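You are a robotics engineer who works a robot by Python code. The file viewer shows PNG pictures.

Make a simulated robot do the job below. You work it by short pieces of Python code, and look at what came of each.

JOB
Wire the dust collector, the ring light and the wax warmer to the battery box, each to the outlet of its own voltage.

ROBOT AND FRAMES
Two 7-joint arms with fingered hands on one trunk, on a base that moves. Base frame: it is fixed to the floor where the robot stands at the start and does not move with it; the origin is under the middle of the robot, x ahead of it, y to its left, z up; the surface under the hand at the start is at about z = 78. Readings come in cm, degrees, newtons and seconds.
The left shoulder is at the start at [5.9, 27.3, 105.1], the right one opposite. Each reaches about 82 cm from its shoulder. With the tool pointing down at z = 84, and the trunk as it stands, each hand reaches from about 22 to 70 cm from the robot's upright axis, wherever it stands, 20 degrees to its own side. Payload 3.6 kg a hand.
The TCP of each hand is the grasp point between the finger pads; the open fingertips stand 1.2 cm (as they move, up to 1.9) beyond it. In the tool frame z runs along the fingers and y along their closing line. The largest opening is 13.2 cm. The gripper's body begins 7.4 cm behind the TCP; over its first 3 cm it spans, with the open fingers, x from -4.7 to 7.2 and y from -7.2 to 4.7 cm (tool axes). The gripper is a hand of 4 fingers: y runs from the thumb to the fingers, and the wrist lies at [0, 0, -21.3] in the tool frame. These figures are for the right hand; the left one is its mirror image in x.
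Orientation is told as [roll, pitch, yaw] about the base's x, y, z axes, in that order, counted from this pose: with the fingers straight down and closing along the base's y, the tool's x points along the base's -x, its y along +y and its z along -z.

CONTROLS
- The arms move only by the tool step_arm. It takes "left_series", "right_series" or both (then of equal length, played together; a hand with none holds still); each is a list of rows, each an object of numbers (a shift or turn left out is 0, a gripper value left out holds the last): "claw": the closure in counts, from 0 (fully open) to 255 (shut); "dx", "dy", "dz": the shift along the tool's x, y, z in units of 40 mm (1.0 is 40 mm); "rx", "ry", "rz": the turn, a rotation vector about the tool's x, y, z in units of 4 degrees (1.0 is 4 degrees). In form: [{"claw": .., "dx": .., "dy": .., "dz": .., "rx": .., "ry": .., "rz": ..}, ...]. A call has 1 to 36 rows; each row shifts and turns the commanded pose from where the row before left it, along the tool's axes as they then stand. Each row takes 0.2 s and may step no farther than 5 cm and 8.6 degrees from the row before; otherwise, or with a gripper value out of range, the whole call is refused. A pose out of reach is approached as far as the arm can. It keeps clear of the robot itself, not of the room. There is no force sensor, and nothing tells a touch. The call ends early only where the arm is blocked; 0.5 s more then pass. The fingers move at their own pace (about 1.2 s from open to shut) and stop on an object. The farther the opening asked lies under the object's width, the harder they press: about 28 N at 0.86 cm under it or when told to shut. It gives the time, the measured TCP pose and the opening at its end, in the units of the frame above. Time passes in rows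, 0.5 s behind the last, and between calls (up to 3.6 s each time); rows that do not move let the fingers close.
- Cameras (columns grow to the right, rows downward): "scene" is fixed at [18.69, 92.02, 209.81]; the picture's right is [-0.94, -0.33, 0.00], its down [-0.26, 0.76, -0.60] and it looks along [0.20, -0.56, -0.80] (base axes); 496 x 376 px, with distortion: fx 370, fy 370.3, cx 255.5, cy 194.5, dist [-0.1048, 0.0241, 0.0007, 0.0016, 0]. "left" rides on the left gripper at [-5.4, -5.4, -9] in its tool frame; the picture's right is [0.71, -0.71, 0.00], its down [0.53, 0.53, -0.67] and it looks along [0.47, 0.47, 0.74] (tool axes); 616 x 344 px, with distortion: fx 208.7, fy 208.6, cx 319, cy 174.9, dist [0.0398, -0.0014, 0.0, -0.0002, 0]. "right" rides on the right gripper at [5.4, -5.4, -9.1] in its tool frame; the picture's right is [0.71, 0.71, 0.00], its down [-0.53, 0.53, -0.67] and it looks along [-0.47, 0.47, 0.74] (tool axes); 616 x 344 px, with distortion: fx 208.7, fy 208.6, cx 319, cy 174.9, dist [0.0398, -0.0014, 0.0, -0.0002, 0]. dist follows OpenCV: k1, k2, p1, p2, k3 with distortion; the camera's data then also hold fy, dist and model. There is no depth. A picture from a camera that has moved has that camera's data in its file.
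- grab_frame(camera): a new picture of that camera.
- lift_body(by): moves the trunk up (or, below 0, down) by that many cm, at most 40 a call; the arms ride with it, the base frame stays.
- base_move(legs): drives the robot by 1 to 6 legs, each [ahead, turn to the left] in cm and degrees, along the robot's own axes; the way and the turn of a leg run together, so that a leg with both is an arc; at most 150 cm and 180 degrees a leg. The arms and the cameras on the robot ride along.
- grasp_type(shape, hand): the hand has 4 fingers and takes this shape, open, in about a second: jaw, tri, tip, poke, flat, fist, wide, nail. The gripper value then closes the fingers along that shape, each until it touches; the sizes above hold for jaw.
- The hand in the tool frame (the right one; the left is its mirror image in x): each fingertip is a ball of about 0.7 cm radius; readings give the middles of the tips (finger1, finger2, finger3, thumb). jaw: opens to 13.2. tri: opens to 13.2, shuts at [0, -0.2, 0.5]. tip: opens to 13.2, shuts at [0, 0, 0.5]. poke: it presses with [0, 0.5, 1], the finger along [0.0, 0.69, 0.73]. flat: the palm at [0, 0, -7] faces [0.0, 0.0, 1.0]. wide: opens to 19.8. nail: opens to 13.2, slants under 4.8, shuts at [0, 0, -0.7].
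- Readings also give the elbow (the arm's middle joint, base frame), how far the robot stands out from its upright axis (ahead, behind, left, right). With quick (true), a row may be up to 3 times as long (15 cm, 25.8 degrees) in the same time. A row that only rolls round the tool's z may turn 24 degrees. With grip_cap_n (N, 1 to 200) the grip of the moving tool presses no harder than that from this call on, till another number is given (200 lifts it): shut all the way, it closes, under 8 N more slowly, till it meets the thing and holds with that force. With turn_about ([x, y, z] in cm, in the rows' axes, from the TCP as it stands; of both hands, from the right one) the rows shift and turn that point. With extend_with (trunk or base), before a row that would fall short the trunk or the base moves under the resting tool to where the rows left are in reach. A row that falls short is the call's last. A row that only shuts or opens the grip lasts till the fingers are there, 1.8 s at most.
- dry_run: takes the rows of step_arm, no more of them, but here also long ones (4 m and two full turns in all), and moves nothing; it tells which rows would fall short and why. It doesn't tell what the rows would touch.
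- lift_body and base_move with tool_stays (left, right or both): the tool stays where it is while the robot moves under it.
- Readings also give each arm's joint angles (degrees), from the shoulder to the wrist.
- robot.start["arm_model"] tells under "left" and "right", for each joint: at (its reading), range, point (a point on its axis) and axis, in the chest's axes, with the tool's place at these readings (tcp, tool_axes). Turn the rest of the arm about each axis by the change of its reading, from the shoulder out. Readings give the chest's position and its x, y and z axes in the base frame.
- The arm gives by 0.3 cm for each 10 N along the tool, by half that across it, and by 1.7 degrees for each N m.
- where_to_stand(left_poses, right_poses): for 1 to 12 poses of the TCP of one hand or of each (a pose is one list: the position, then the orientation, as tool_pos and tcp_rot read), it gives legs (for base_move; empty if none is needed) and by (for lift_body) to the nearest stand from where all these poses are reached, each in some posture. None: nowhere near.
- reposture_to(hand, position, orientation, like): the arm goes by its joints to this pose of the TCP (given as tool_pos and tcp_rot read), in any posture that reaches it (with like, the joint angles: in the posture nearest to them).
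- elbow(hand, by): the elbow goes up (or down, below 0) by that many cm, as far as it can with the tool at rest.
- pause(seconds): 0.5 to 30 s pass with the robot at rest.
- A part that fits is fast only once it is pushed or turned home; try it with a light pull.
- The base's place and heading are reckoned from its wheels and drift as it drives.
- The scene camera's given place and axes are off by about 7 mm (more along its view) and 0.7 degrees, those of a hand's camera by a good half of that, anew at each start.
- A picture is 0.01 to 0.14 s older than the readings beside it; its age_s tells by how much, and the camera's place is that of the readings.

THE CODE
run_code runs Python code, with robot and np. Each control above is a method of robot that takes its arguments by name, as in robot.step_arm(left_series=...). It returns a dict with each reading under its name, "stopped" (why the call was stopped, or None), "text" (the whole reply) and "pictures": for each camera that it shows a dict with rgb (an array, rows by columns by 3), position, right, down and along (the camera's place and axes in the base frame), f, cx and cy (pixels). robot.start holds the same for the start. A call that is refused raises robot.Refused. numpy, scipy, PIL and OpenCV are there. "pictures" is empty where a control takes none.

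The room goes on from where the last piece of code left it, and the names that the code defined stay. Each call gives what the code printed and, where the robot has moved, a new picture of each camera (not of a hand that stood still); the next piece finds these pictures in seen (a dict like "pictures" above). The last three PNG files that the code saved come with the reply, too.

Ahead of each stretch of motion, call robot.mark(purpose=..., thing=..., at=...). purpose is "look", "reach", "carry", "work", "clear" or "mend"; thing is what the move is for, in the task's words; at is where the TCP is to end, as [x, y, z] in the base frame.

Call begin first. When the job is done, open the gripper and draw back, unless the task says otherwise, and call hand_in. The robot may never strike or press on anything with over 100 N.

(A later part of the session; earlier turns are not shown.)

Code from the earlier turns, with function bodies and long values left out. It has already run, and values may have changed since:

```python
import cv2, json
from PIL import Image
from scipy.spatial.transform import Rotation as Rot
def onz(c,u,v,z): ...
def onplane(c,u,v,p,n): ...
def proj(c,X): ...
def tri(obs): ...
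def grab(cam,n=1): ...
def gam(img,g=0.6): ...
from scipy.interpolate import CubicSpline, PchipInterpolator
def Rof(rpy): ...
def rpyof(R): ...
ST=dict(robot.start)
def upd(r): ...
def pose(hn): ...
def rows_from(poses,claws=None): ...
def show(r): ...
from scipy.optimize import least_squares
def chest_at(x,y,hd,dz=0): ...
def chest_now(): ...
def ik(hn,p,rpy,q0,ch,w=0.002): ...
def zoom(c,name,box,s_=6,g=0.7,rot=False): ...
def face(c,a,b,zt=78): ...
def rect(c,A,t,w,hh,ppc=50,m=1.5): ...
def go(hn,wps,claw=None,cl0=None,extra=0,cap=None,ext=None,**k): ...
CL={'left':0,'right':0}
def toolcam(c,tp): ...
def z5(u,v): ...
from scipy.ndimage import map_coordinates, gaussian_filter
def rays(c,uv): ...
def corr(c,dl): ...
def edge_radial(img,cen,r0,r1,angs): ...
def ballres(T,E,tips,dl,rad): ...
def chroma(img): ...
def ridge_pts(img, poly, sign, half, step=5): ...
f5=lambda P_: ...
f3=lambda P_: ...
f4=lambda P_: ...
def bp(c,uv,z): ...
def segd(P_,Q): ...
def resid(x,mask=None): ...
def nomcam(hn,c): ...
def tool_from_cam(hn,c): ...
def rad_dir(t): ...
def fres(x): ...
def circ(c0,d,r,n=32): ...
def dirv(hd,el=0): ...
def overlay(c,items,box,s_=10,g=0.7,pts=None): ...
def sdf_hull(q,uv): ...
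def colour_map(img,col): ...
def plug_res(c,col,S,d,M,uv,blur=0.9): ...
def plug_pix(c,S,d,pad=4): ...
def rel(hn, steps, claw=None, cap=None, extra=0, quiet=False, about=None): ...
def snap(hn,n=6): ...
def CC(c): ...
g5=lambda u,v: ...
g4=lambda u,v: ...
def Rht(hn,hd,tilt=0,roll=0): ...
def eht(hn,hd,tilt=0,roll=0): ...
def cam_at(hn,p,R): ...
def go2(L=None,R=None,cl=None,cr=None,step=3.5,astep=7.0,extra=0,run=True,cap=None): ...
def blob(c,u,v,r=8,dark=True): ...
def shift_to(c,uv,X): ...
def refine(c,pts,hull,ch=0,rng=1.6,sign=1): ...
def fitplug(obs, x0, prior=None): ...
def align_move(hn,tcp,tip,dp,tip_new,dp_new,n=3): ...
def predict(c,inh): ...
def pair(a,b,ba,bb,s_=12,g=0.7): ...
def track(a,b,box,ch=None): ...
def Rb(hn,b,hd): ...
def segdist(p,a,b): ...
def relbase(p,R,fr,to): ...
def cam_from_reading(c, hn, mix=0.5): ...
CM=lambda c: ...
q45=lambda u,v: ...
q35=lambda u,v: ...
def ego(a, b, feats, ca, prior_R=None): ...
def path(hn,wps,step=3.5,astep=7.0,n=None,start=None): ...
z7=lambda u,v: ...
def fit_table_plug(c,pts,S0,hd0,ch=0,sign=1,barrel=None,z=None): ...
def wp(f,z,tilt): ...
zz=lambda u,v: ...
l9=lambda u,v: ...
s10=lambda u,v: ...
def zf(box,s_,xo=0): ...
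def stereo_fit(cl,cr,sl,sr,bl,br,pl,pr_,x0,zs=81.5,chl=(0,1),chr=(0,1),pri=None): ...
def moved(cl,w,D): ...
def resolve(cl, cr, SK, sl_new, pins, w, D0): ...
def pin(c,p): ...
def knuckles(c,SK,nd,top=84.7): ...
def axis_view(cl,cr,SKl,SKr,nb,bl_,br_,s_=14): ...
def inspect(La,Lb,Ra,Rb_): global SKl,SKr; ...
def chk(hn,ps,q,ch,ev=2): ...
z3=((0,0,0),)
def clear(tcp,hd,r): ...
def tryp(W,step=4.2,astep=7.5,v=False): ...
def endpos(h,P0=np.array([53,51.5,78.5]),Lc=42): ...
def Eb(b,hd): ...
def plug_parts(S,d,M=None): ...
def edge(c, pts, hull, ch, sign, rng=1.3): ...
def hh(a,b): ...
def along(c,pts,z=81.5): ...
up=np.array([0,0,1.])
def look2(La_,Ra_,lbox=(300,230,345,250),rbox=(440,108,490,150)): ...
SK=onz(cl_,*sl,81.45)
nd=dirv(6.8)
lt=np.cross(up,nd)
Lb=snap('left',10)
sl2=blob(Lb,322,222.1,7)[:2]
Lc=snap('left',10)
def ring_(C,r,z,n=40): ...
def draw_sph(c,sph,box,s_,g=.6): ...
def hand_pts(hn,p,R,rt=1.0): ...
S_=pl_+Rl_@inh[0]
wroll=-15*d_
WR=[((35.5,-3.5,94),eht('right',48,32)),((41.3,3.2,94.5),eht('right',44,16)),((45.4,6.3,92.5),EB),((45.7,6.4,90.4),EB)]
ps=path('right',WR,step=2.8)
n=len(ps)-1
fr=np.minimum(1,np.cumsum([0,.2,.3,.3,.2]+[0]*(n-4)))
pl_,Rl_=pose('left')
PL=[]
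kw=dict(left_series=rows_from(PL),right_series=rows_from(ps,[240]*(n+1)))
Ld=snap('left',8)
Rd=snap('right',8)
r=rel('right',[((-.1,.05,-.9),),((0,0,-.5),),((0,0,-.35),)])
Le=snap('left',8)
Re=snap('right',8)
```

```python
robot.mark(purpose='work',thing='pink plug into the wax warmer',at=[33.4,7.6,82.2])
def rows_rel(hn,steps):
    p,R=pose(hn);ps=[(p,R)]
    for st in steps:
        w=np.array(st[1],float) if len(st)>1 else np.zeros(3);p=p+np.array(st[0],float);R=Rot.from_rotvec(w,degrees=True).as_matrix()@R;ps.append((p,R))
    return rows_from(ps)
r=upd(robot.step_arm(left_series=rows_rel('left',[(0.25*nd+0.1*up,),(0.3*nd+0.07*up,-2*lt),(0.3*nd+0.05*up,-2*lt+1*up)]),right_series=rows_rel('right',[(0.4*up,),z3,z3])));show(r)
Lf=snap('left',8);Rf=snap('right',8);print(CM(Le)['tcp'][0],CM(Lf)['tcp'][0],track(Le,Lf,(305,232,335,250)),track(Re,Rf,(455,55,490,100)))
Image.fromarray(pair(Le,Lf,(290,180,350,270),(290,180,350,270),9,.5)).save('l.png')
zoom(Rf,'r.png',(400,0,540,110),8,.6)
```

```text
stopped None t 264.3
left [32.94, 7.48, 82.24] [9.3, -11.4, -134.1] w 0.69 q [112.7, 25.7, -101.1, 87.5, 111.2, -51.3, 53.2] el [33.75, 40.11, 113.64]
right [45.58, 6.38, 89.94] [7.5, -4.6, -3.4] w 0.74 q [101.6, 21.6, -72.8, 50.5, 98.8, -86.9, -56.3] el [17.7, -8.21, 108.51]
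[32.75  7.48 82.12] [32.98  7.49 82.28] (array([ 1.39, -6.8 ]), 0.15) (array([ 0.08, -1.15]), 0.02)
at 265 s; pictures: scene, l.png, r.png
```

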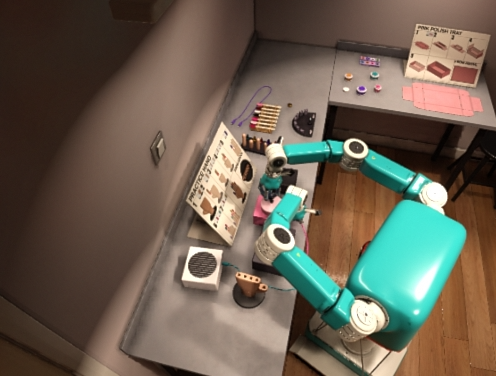

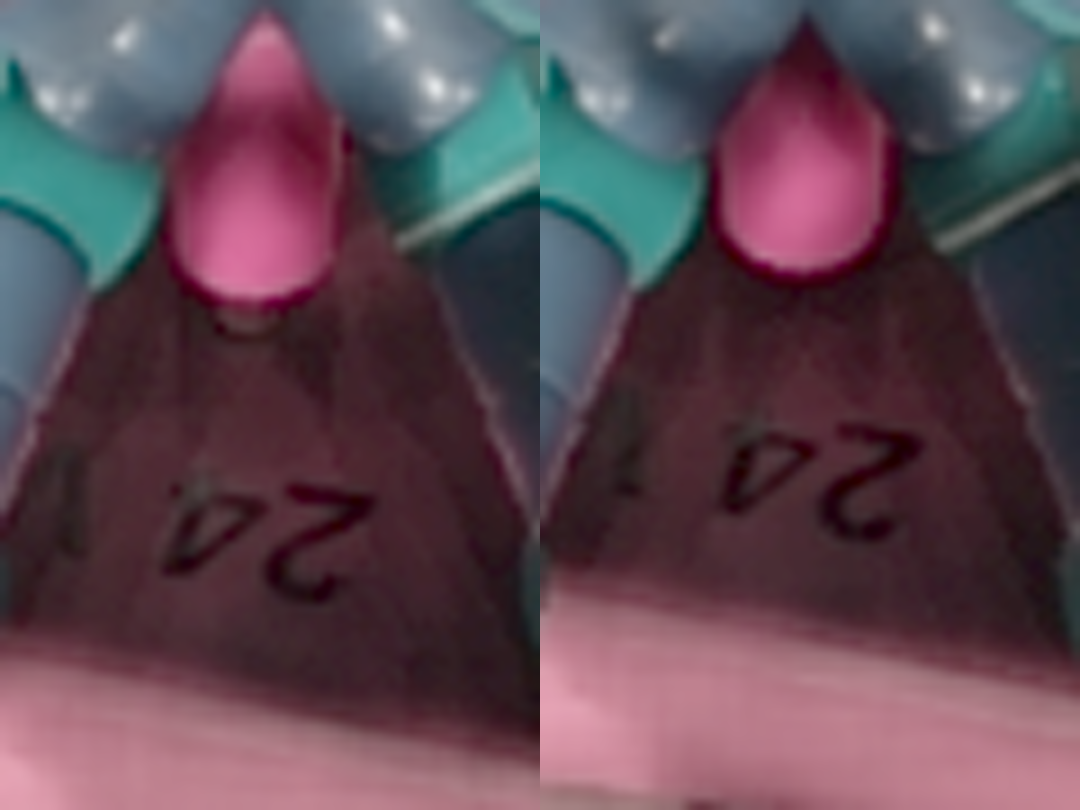

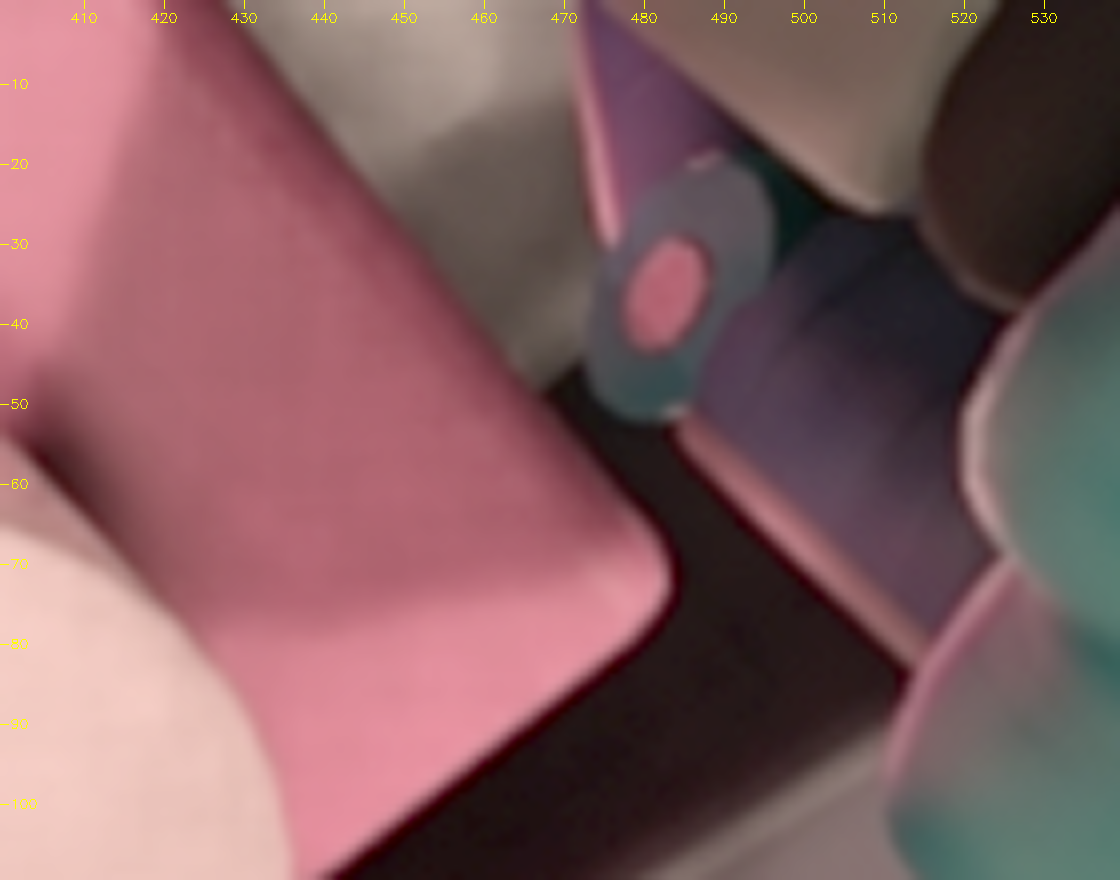

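```python
def face_img(c,SK_,n_,ppc=60,w=2.2,z0=-1.2,z1=3.2):
    l_=np.cross(up,n_);A,B=np.meshgrid(np.arange(w,-w,-1/ppc),np.arange(z1,z0,-1/ppc))
    uv=proj(c,SK_+A.reshape(-1,1)*l_+B.reshape(-1,1)*up).astype(np.float32).reshape(*A.shape,2)
    return cv2.remap(c['rgb'],uv[...,0],uv[...,1],cv2.INTER_CUBIC)
def reg(ref,im,box,ppc=60):
    def hp(I): g=np.log(I[...,0].astype(float)+8);return gaussian_filter(g,2)-gaussian_filter(g,14)
    A,B=hp(ref),hp(im);T=A[box[1]:box[3],box[0]:box[2]].astype(np.float32)
    m=cv2.matchTemplate(B.astype(np.float32),T,cv2.TM_CCOEFF_NORMED);_,q,_,loc=cv2.minMaxLoc(m);return np.array([loc[0]-box[0],loc[1]-box[1]])/ppc,q
def anchor(s,refim,SK_,n_,box):
    c=CM(s);l_=np.cross(up,n_)
    for it in range(2):
        d_,q=reg(refim,face_img(c,SK_,n_),box);c=dict(c);c['position']=c['position']+d_[0]*l_+d_[1]*up
    return c,q
def gap_view(cs,SK_,n_,gaps=(0.05,.3,.6),g=.5):
    ims=[]
    for c in cs:
        im=gam(face_img(c,SK_,n_),g).copy();l_=np.cross(up,n_)
        for gp,col in zip(gaps,((255,255,0),(0,255,0),(0,255,255))):
            P_=circ(SK_-gp*n_,n_,.575);o=c['position'];Q=o+(P_-o)*(((SK_-o)@n_)/((P_-o)@n_))[:,None]
            cv2.polylines(im,[(np.c_[(2.2-(Q-SK_)@l_),(3.2-(Q-SK_)@up)]*60*2).astype(np.int32)],True,col,1) if False else None
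        im=cv2.resize(im,None,fx=1.5,fy=1.5,interpolation=cv2.INTER_CUBIC)
        for gp,col in zip(gaps,((255,255,0),(0,255,0),(0,255,255))):
            P_=circ(SK_-gp*n_,n_,.575);o=c['position'];Q=o+(P_-o)*(((SK_-o)@n_)/((P_-o)@n_))[:,None];k=(Q-SK_)@up>(Q-SK_).mean(0)@up+.2
            for q in (np.c_[(2.2-(Q-SK_)@l_),(3.2-(Q-SK_)@up)]*90)[k]: cv2.circle(im,(int(q[0]),int(q[1])),1,col,-1)
        cv2.drawMarker(im,(198,288),(255,0,0),0,10,1);ims.append(im)
    return np.hstack(ims)
cb=CM(Lb);cb,_=shift_to(cb,sl2,SK);refw=face_img(cb,SK,nd);boxw=(40,25,150,120)
cs=[anchor(s,refw,SK,nd,boxw) for s in(Lc,Le,Lf)];print([q for c,q in cs])
Image.fromarray(gap_view([cb]+[c for c,q in cs],SK,nd)).save('l.png')
```

```text
[0.9205724000930786, 0.849664032459259, 0.8547529578208923]
at 265 s; pictures: l.png
```

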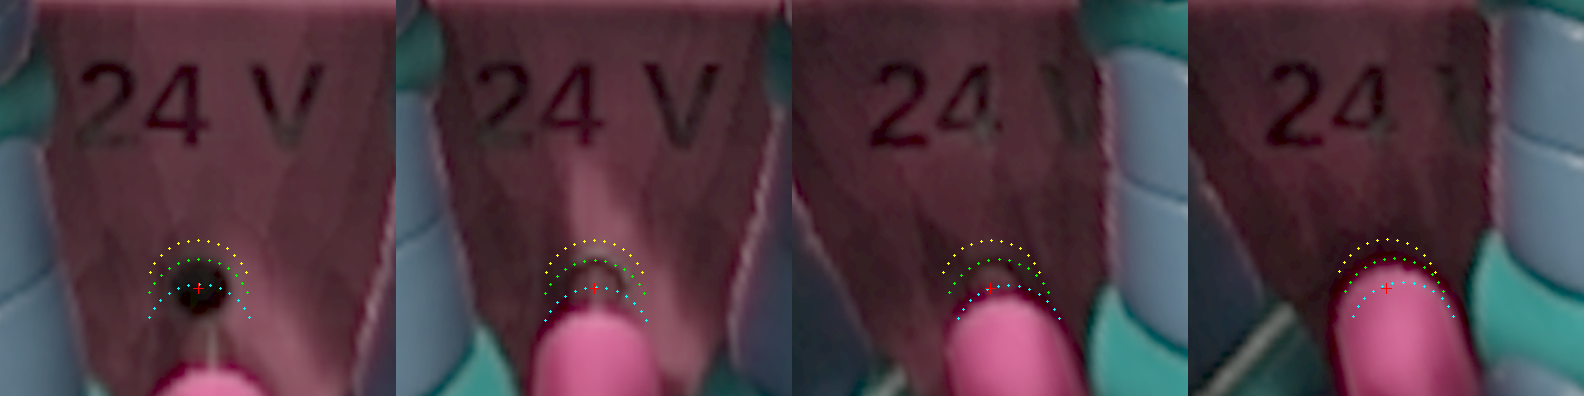

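```python
r=rel('left',[(0.3*nd+0.03*up,),(0.3*nd+0.02*up,)],extra=1)
Lg=snap('left',8);Rg=snap('right',8);print(CM(Lg)['tcp'][0],track(Rf,Rg,(455,60,490,100)))
cs=[anchor(s,refw,SK,nd,boxw) for s in(Lf,Lg)];print([q for c,q in cs])
Image.fromarray(cv2.resize(gap_view([c for c,q in cs],SK,nd),None,fx=1.5,fy=1.5)).save('l.png')
zoom(Rg,'r.png',(400,0,540,110),6,.6)
```

```text
stopped None t 267.8 left [33.26, 7.58, 82.35] [9.2, -11.5, -134.1] w 0.7 [[-0.33, -0.03, 0.26], [0.01, 0.92, 0.35], [0.81, 0.08, 0.51], [-0.01, -0.72, 0.33]]
[33.26  7.5  82.36] (array([-0.3 ,  0.35]), 0.08)
[0.8547529578208923, 0.9054995179176331]
at 268 s; pictures: scene, left, l.png, r.png
```

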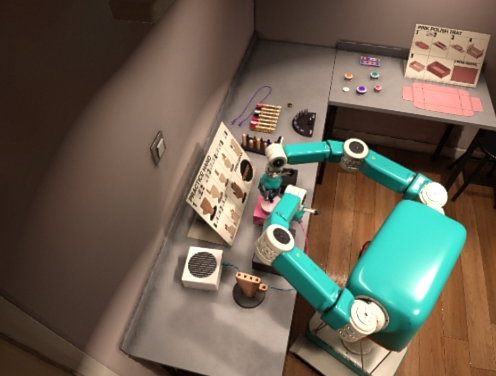

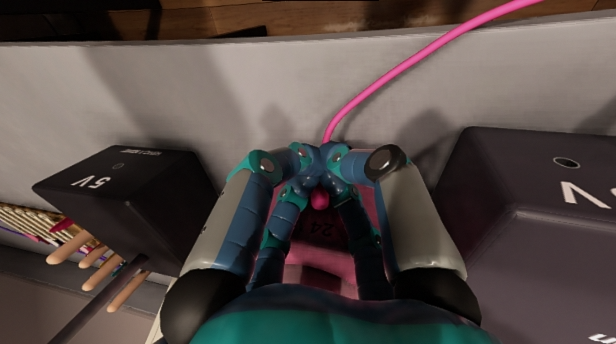

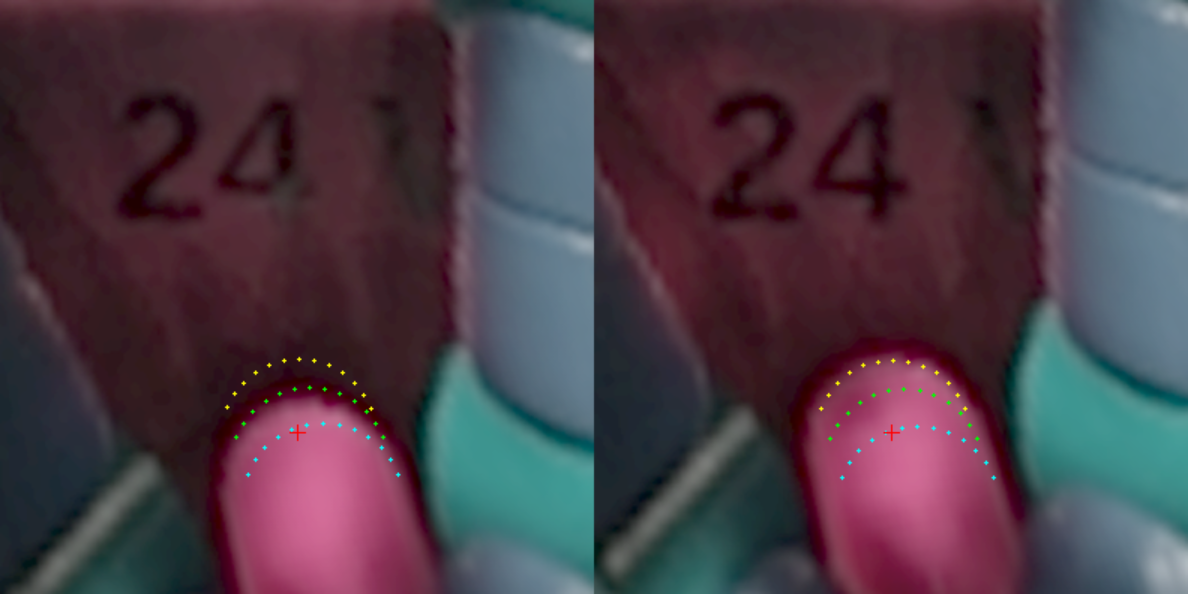

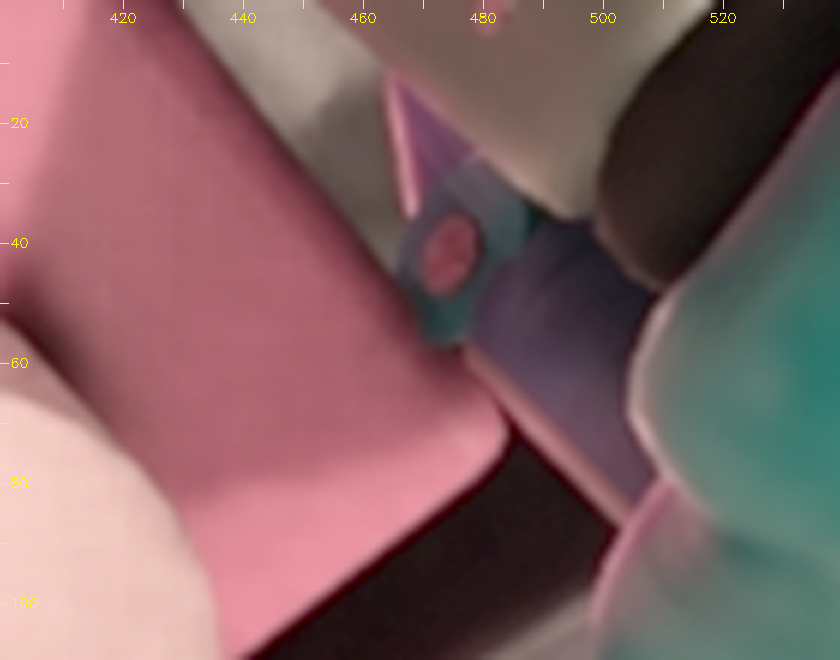

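```python
r=rel('left',[(0.2*nd-0.05*up,-1.5*lt)],extra=1)
Lh=snap('left',8);Rh=snap('right',8);print(CM(Lh)['tcp'][0],track(Rg,Rh,(455,66,490,100)))
cs=[anchor(s,refw,SK,nd,boxw) for s in(Lg,Lh)];print([q for c,q in cs])
Image.fromarray(cv2.resize(gap_view([c for c,q in cs],SK,nd),None,fx=1.5,fy=1.5)).save('l.png')
zoom(Rh,'r.png',(400,0,540,110),6,.6)
```

```text
stopped None t 270.7 left [33.28, 7.4, 82.35] [10.3, -10.6, -134.1] w 0.7 [[-0.45, -0.04, 0.25], [0.05, 0.74, 0.36], [0.81, 0.08, 0.51], [-0.01, -0.72, 0.33]]
[33.31  7.36 82.32] (array([ 2.06, -1.54]), 0.02)
[0.9054995179176331, 0.8930875658988953]
at 271 s; pictures: scene, l.png, r.png
```

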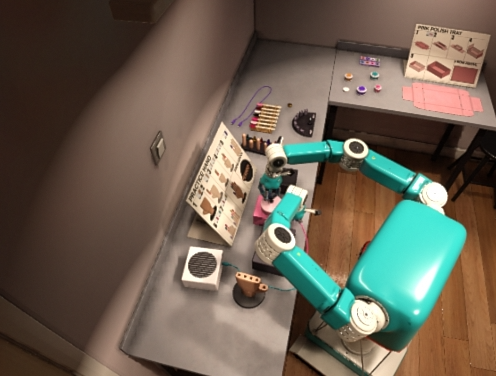

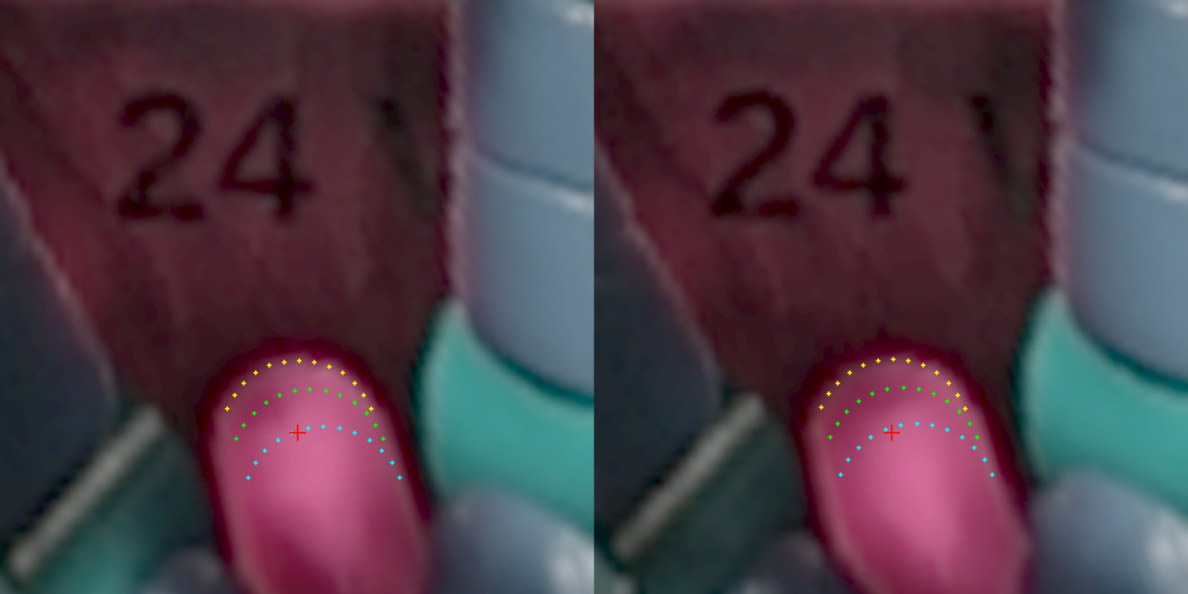

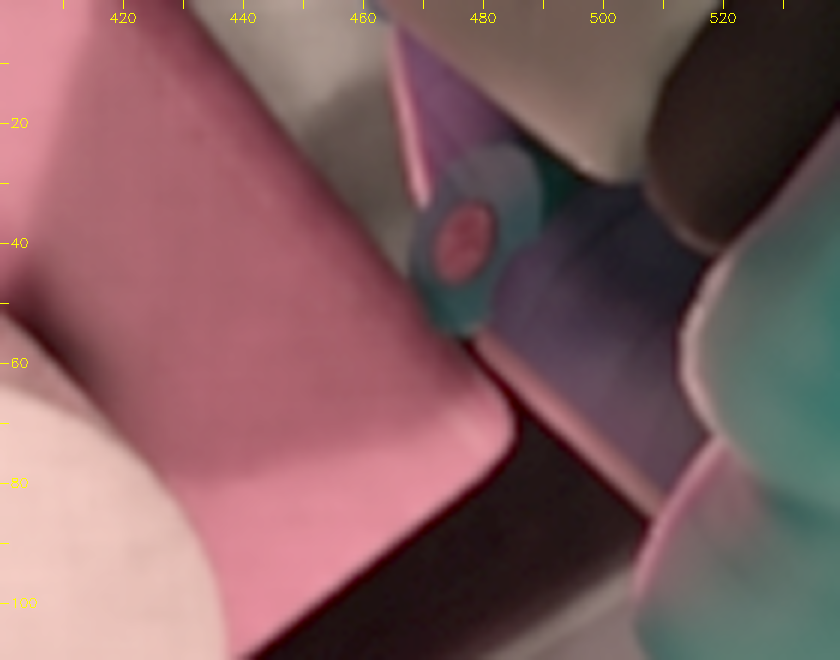

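```python
r=rel('left',[(-0.55*nd,),(-0.5*nd,),(-0.3*nd,)],extra=1)
Li=snap('left',8);Ri=snap('right',8);print(CM(Li)['tcp'][0],track(Rh,Ri,(455,66,490,100)))
cs=[anchor(s,refw,SK,nd,boxw) for s in(Lh,Li)];print([q for c,q in cs])
Image.fromarray(cv2.resize(gap_view([c for c,q in cs],SK,nd),None,fx=1.5,fy=1.5)).save('l.png')
```

```text
stopped None t 273.9 left [33.19, 7.39, 82.34] [11.1, -9.8, -133.7] w 0.72 [[-0.33, -0.04, 0.04], [0.04, 0.93, 0.36], [0.81, 0.08, 0.51], [-0.01, -0.72, 0.33]]
[33.24  7.45 82.28] (array([-0.66, -0.99]), 0.01)
[0.8930875658988953, 0.9139121770858765]
at 274 s; pictures: scene, l.png
```

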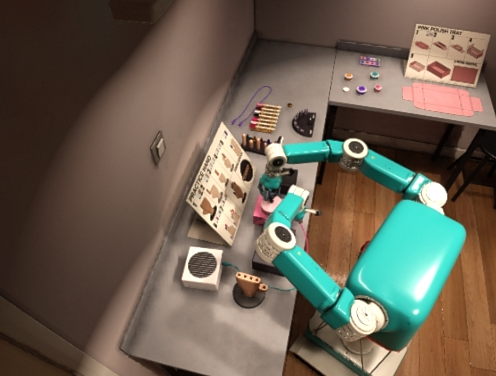

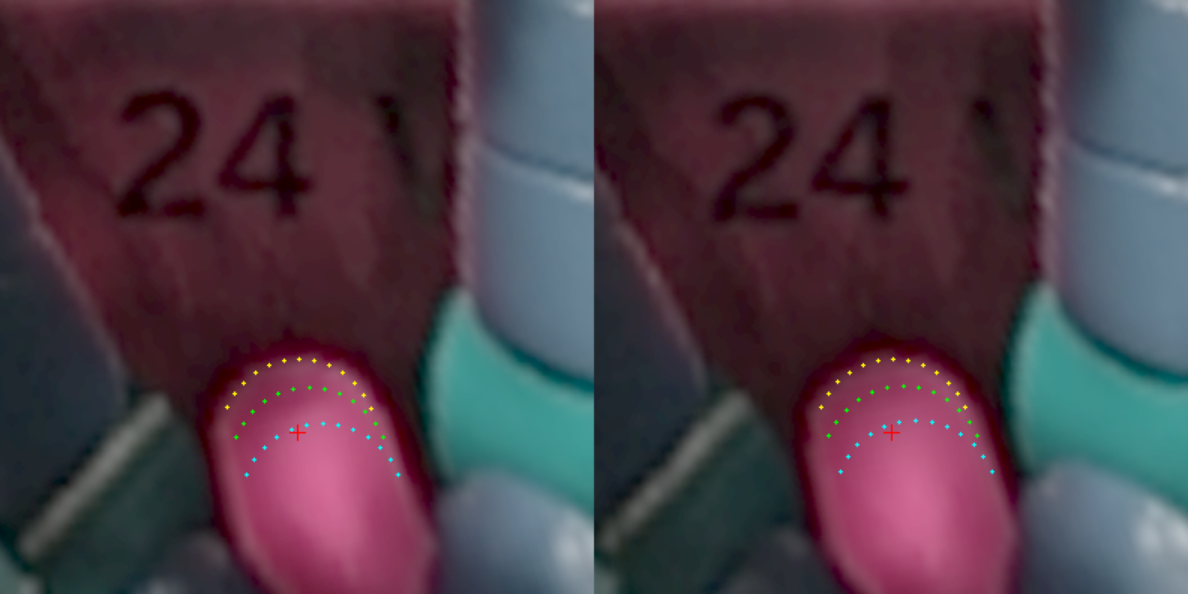

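```python
ax=-pose('left')[1][:,2]
robot.mark(purpose='clear',thing='pink plug in the wax warmer',at=[32.2,8.1,85.3])
r=rel('left',[(0.1*nd,),(-0.1*nd,),(-0.3*nd+0.9*ax,),(-0.5*nd+2.2*ax,)],claw=[235,218,218,212])
Lj=snap('left',8);c,q=anchor(Lj,refw,SK,nd,boxw);print(q)
Image.fromarray(cv2.resize(gap_view([c],SK,nd),None,fx=1.5,fy=1.5)).save('l.png')
sc=grab('scene',10);zoom(sc,'s.png',(215,70,335,180),10)
```

```text
stopped None t 275.5 left [32.28, 8.27, 85.39] [11.0, -9.8, -133.9] w 2.21 [[-1.69, -0.01, 0.49], [-0.08, 1.85, 0.51], [1.74, 0.02, 0.53], [0.0, -1.77, 0.51]]
0.7762275338172913
at 275 s; pictures: scene, left, l.png, s.png
```

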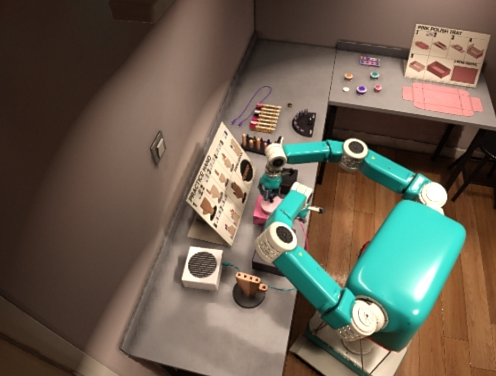

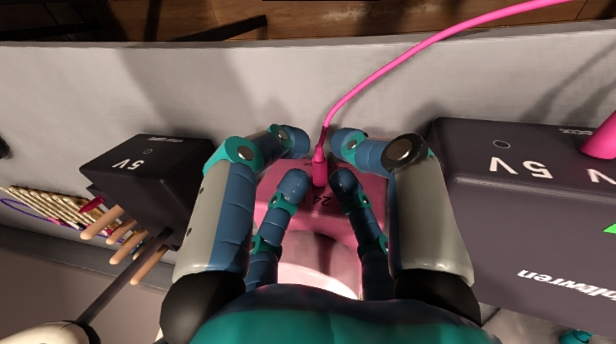

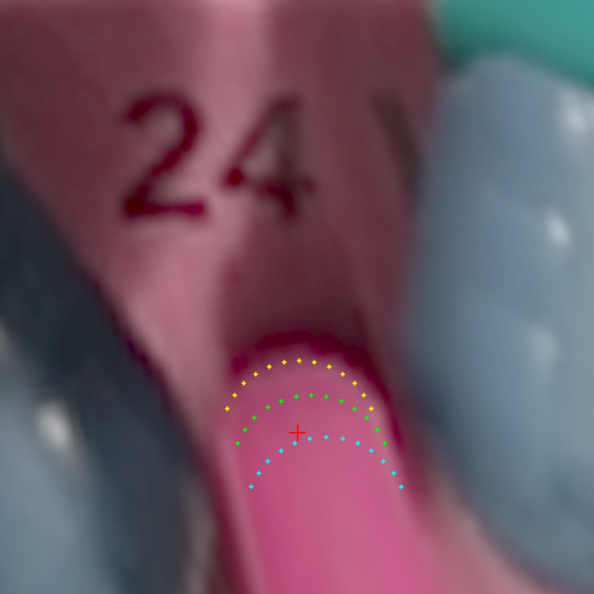

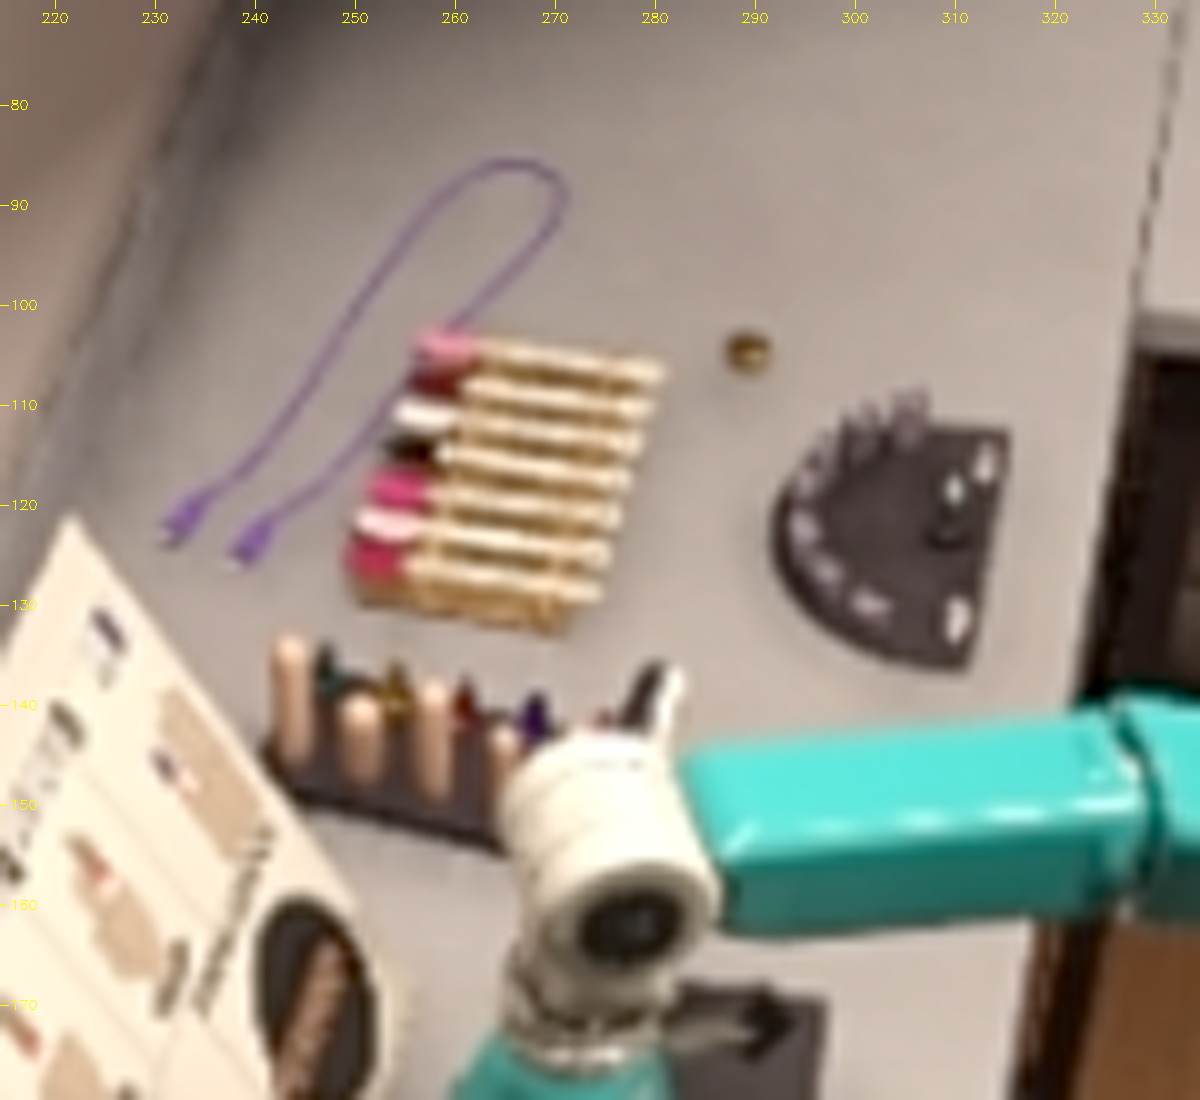

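```python
zoom(sc,'s.png',(180,120,320,340),5)
Image.fromarray(np.hstack([cv2.resize(gam(Lj['rgb'],.55)[170:344,0:180],None,fx=4,fy=4,interpolation=cv2.INTER_CUBIC),cv2.resize(gam(Lg['rgb'],.55)[170:344,0:180],None,fx=4,fy=4,interpolation=cv2.INTER_CUBIC)])).save('l.png')
```

```text
at 275 s; pictures: s.png, l.png
```

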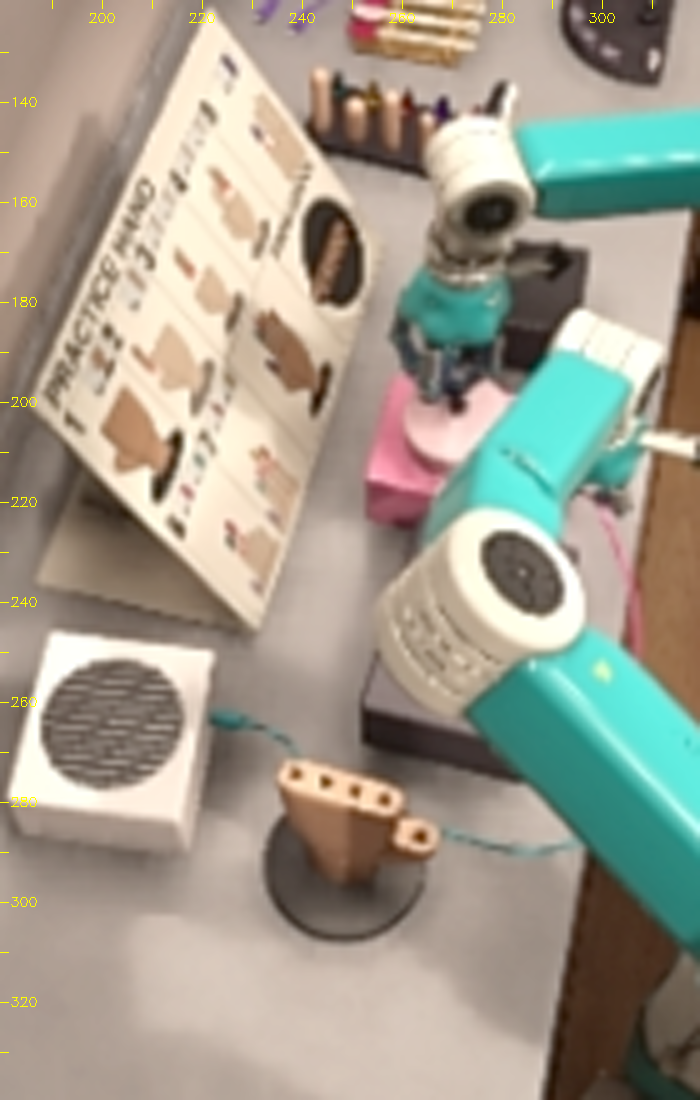

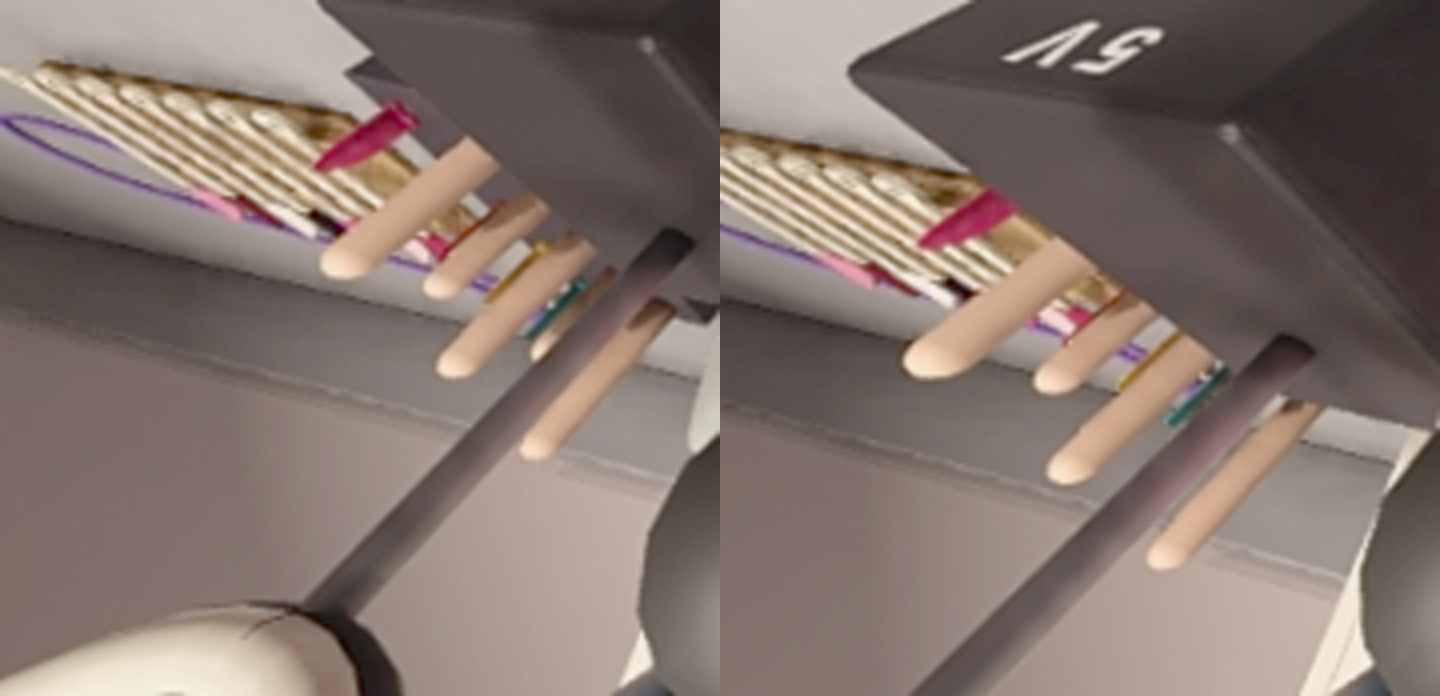

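```python
scc=dict(sc);scc['position']=np.array(sc['position'])+[2.3,-.4,-.7];cj=CM(Lj)
print('knob',onz(scc,271.3,200.6,89.9),'ring base FR top',onz(scc,297,169.3,84.7))
for nme,a,b in[('f5',(243.3,134),(133.3,281.3)),('f4',(250.7,140.3),(135,256.5)),('f3',(257.8,138.8),(112.8,260.8)),('f2',(264.8,143.2),(109.5,240.8)),('tip far',(256.3,104),(60.3,223.3)),('tip near',(249.3,125),(111.3,233.3)),('stick front far',(281,106.7),(0,187)),('A',(239.3,123.4),(121,241))]:
    print(nme,tri([(scc,*a),(cj,*b)]))
print('A',[onz(scc,u,v,78.68) for u,v in[(237.8,125.6),(240.6,121.8),(246,117.5),(251,112),(260,102),(268,94),(270.7,89)]])
print('B',[onz(scc,u,v,78.68) for u,v in[(231,123.4),(234,119.6),(239,115.5),(245,106.5),(252,96.5),(260,87.5)]])
print('wall foot (hand)',[onz(cj,u,v,78.1) for u,v in[(1,224.5),(80,243),(170,264)]])
print('wall foot (scene)',[onz(scc,u,v,78.1) for u,v in[(218,124),(222,116),(232,95)]])
p0=onz(cj,80,243,78.1);print('splash top',[onplane(cj,u,v,p0,dirv(6.4)) for u,v in[(1,246),(80,268),(165,290)]])
print('fan',[onz(scc,u,v,79) for u,v in[(311,136),(291.5,123),(315,112.5),(299,134)]],'rack',[onz(scc,u,v,78.1) for u,v in[(241,148),(271,133),(250,130)]],onz(cj,87,188,80))
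```

```text
knob [43.21  8.9  89.9 ] ring base FR top [ 38.63 -14.63  84.7 ]
f5 (array([ 67.93, -25.85,  86.7 ]), [0.15, 0.15])
f4 (array([ 64.21, -26.05,  83.7 ]), [0.3, 0.3])
f3 (array([ 60.63, -25.64,  86.1 ]), [0.14, 0.14])
f2 (array([ 57.11, -25.58,  84.42]), [0.16, 0.16])
tip far (array([ 72.22, -57.15,  79.06]), [0.22, 0.22])
tip near (array([ 70.1 , -40.8 ,  78.97]), [0.51, 0.51])
stick front far (array([ 59.12, -58.56,  79.49]), [0.15, 0.15])
A (array([ 75.45, -41.83,  78.18]), [1.2, 1.2])
A [array([ 75.85, -38.19,  78.68]), array([ 75.51, -41.33,  78.68]), array([ 74.01, -45.34,  78.68]), array([ 73.  , -50.27,  78.68]), array([ 71.14, -59.6 ,  78.68]), array([ 69.17, -67.59,  78.68]), array([ 69.12, -72.34,  78.68])]
B [array([ 79.76, -38.59,  78.68]), array([ 79.35, -41.79,  78.68]), array([ 78.02, -45.61,  78.68]), array([ 77.55, -53.42,  78.68]), array([ 76.83, -62.61,  78.68]), array([ 75.24, -71.65,  78.68])]
wall foot (hand) [array([ 90.51, -99.64,  78.1 ]), array([ 87.95, -67.12,  78.1 ]), array([ 84.5 , -34.44,  78.1 ])]
wall foot (scene) [array([ 86.22, -36.57,  78.1 ]), array([ 86.62, -42.95,  78.1 ]), array([ 88.05, -60.92,  78.1 ])]
splash top [array([ 90.55, -90.35,  83.48]), array([ 86.96, -58.31,  84.04]), array([ 83.8 , -30.17,  83.99])]
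fan [array([ 38.6, -42.9,  79. ]), array([ 50.36, -48.78,  79.  ]), array([ 40.84, -60.82,  79.  ]), array([ 44.62, -42.27,  79.  ])] rack [array([ 68.95, -24.45,  78.1 ]), array([ 58.32, -39.19,  78.1 ]), array([ 69.07, -37.75,  78.1 ])] [ 50.63 -30.17  80.  ]
at 275 s; pictures: none, as the robot has not moved
```

```python
def drive(b0,legs,n=12):
    out=[np.array(b0,float)]
    for d,a in legs:
        for i in range(n):
            x,y,h=out[-1];hm=np.radians(h+a/n/2);out.append(np.array([x+d/n*np.cos(hm),y+d/n*np.sin(hm),h+a/n]))
    return np.array(out)
B0=np.array(ST['robot x, y, heading']);B1=np.array([1,-17,37.])
f=lambda v:drive(B0,[(10,v[0]),(v[1],0),(10,B1[2]-B0[2]-v[0])])[-1,:2]-B1[:2]
v=least_squares(f,[-65,30]).x;LEGS=[[10,round(v[0],1)],[round(v[1],1),0],[10,round(B1[2]-B0[2]-v[0],1)]];print(B0,LEGS);print(drive(B0,LEGS)[::4].T)
def Er(b,hd): return rpyof(Rb('right',np.array(b,float)+[1e-6,0,0],hd))
def pathR(hn,wps,step=3.5,astep=7.0,n=None,start=None):
    # like path, but orientation goes by rotation vectors relative to the middle waypoint
    p0,R0_=start if start is not None else pose(hn)
    Rs=[R0_]+[Rof(e) if np.ndim(e)==1 else e for p,e in wps];Rm=Rs[len(Rs)//2]
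    Q=np.array([np.r_[p,Rot.from_matrix(R@Rm.T).as_rotvec(degrees=True)] for p,R in zip([p0]+[w[0] for w in wps],Rs)])
    cost=lambda D:np.maximum(np.linalg.norm(D[:,:3],axis=1)/step,np.linalg.norm(D[:,3:],axis=1)/astep)
    t=np.r_[0,np.cumsum(cost(np.diff(Q,axis=0))+1e-6)]
    f=PchipInterpolator(t,Q) if len(Q)>2 else (lambda x:Q[0]+np.outer(x/t[-1],Q[1]-Q[0]))
    tt=np.linspace(0,t[-1],800);D=f(tt);sl=np.r_[0,np.cumsum(cost(np.diff(D,axis=0))+1e-9)]
    N=n or max(1,int(np.ceil(sl[-1]+(1.5 if sl[-1]>2 else 0))));w=np.ones(N)
    if N>=4: w[0]=0.55;w[-1]=0.35;w[-2]=0.75
    D=f(np.interp(np.r_[0,np.cumsum(w)]/w.sum()*sl[-1],sl,tt))
    return [(d_[:3],Rot.from_rotvec(d_[3:],degrees=True).as_matrix()@Rm) for d_ in D]
ch1=chest_at(*B1);print(ch1[0],chest_at(*B0)[0],chest_now()[0])
q,e,el=ik('right',(53.4,-30.1,102),eht('right',85),np.array([120,60,-80,120,110,-95,-100.]),ch1);print(q,e,el)
q=chk('right',pathR('right',[((70,-39,94),eht('right',82)),((75.2,-42.2,79.3),eht('right',80))],start=(np.array([53.4,-30.1,102]),Rht('right',85))),q,ch1,4)
UP=[((75.3,-42.6,86),eht('right',76)),((76,-45,105),Er((-.7,0,1),50)),((75,-45,135),Er((-1,0,.35),20)),((72,-43,155),Er((-1,0,-.12),5)),((62,-38,164),Er((-1,0,-.25),0)),((45,-31,165),Er((-1,-.1,-.25),0))]
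print('up');q=chk('right',pathR('right',UP,start=(np.array([75.2,-42.2,79.3]),Rht('right',80))),q,ch1,3)
DN=[((43,-28,155),Er((-1,-.2,-.2),0)),((37,-14,147),Er((-.8,-.6,0),0)),((31,2,132),Er((-.4,-.7,.55),3)),((26,14,110),Er((-.1,-.4,1),3)),((24,17.3,90),eht('right',3)),((24,17.5,82.3),eht('right',3))]
print('down');q=chk('right',pathR('right',DN,start=(np.array(UP[-1][0],float),Rof(UP[-1][1]))),q,ch1,3)
print(ik('right',(27.5,17.7,82.3),eht('right',3),q,ch1))
```

```text
[ -8.82  27.26 -19.  ] [[10, np.float64(-75.1)], [np.float64(32.8), 0], [10, np.float64(131.1)]]
[[ -8.82  -6.    -4.18  -3.69  -4.47  -5.25  -6.04  -5.04  -2.18   0.96]
 [ 27.26  25.53  22.77  19.5    8.59  -2.31 -13.22 -16.32 -17.88 -17.03]
 [-19.   -44.03 -69.07 -94.1  -94.1  -94.1  -94.1  -50.4   -6.7   37.  ]]
[  2.67 -15.74 102.26] [ -6.84  26.58 102.26] [ -7.17  26.92 102.33]
[ 115.74  105.8   -84.34  116.67  117.7  -103.19  -56.04] 0.0 [ 43.26 -56.03 115.4 ]
0 [ 53.4 -30.1 102. ] [ 116.  106.  -84.  117.  118. -103.  -56.] 0.0 [ 43. -56. 115.]
4 [ 63.1 -35.2  99.3] [ 109.  105.  -90.   98.  110. -100.  -76.] 0.0 [ 44. -56. 115.]
8 [ 71.6 -40.   91.5] [ 99. 100. -97.  79. 108. -87. -92.] 0.0 [ 46. -54. 113.]
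12 [ 75.1 -42.1  80.4] [  85.   92. -102.   68.  114.  -71. -100.] 0.0 [ 49. -51. 110.]
13 [ 75.2 -42.2  79.3] [  84.   91. -102.   68.  115.  -70. -101.] 0.0 [ 49. -51. 109.]
up
0 [ 75.2 -42.2  79.3] [  84.   91. -102.   68.  115.  -70. -101.] 0.0 [ 49. -51. 109.]
3 [ 75.3 -42.8  87.9] [ 93.  95. -99.  67. 111. -81. -95.] 0.0 [ 48. -52. 112.]
6 [ 75.7 -44.1  96.3] [101. 106. -94.  80.  99. -80. -77.] 0.0 [ 44. -56. 114.]
9 [ 76.  -45.  103.8] [106. 114. -87.  91.  87. -78. -60.] 0.0 [ 40. -59. 114.]
12 [ 75.9 -45.  113.9] [113. 115. -79.  92.  79. -81. -49.] 0.0 [ 40. -59. 114.]
15 [ 75.5 -45.  124.1] [119. 110. -71.  87.  70. -86. -42.] 0.0 [ 41. -58. 115.]
18 [ 75.  -45.  134.2] [127. 103. -66.  79.  61. -86. -39.] 0.0 [ 43. -55. 118.]
21 [ 74.2 -44.5 144.3] [134.  95. -62.  69.  52. -81. -38.] 0.0 [ 44. -52. 121.]
24 [ 72.3 -43.2 154.2] [142.  85. -61.  57.  42. -73. -36.] 0.0 [ 43. -48. 125.]
27 [ 66.6 -40.2 161.8] [152.  74. -61.  49.  35. -72. -34.] 0.0 [ 41. -44. 129.]
30 [ 57.9 -36.2 164.5] [158.  70. -62.  56.  33. -83. -26.] 0.0 [ 38. -43. 131.]
33 [ 48.5 -32.3 165. ] [164.  65. -62.  63.  35. -95. -19.] 0.0 [ 36. -42. 133.]
35 [ 45. -31. 165.] [167.  62. -62.  64.  36. -99. -17.] 0.0 [ 34. -41. 134.]
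down
0 [ 45. -31. 165.] [167.  62. -62.  64.  36. -99. -17.] 0.0 [ 34. -41. 134.]
3 [ 43.5 -28.9 156.7] [ 161.   72.  -60.   90.   46. -110.    1.] 0.0 [ 38. -45. 131.]
6 [ 40.6 -22.9 151.3] [ 157.   72.  -56.  100.   59. -112.   27.] 0.0 [ 39. -44. 130.]
9 [ 37.7 -15.7 148.1] [ 153.   68.  -53.  102.   68. -107.   49.] 0.0 [ 39. -42. 131.]
12 [ 34.7  -7.9 142.2] [ 149.   60.  -51.  100.   80. -104.   64.] 0.0 [ 40. -37. 131.]
15 [ 32.1  -0.8 135.4] [ 143.   52.  -50.   97.   90. -100.   73.] 0.0 [ 41. -32. 130.]
18 [ 29.7   5.3 127.5] [136.  43. -52.  95.  95. -96.  81.] 0.0 [ 42. -26. 128.]
21 [ 27.6  10.5 119. ] [130.  34. -55.  91.  98. -94.  83.] 0.0 [ 41. -21. 125.]
24 [ 25.9  14.1 109.6] [124.  24. -60.  85. 101. -92.  82.] 0.0 [ 41. -16. 121.]
27 [24.6 16.2 99.6] [118.  13. -67.  75. 103. -93.  78.] 0.0 [ 39. -11. 116.]
30 [24.  17.3 89.5] [111.   5. -74.  68. 101. -90.  75.] 0.0 [ 37.  -8. 110.]
33 [24.  17.5 82.3] [105.   2. -79.  69.  96. -84.  76.] 0.0 [ 38.  -8. 106.]
(array([103.67,   4.95, -79.32,  67.19,  96.56, -84.37,  71.36]), 0.0, array([ 39.05,  -8.73, 106.09]))
at 275 s; pictures: none, as the robot has not moved
```

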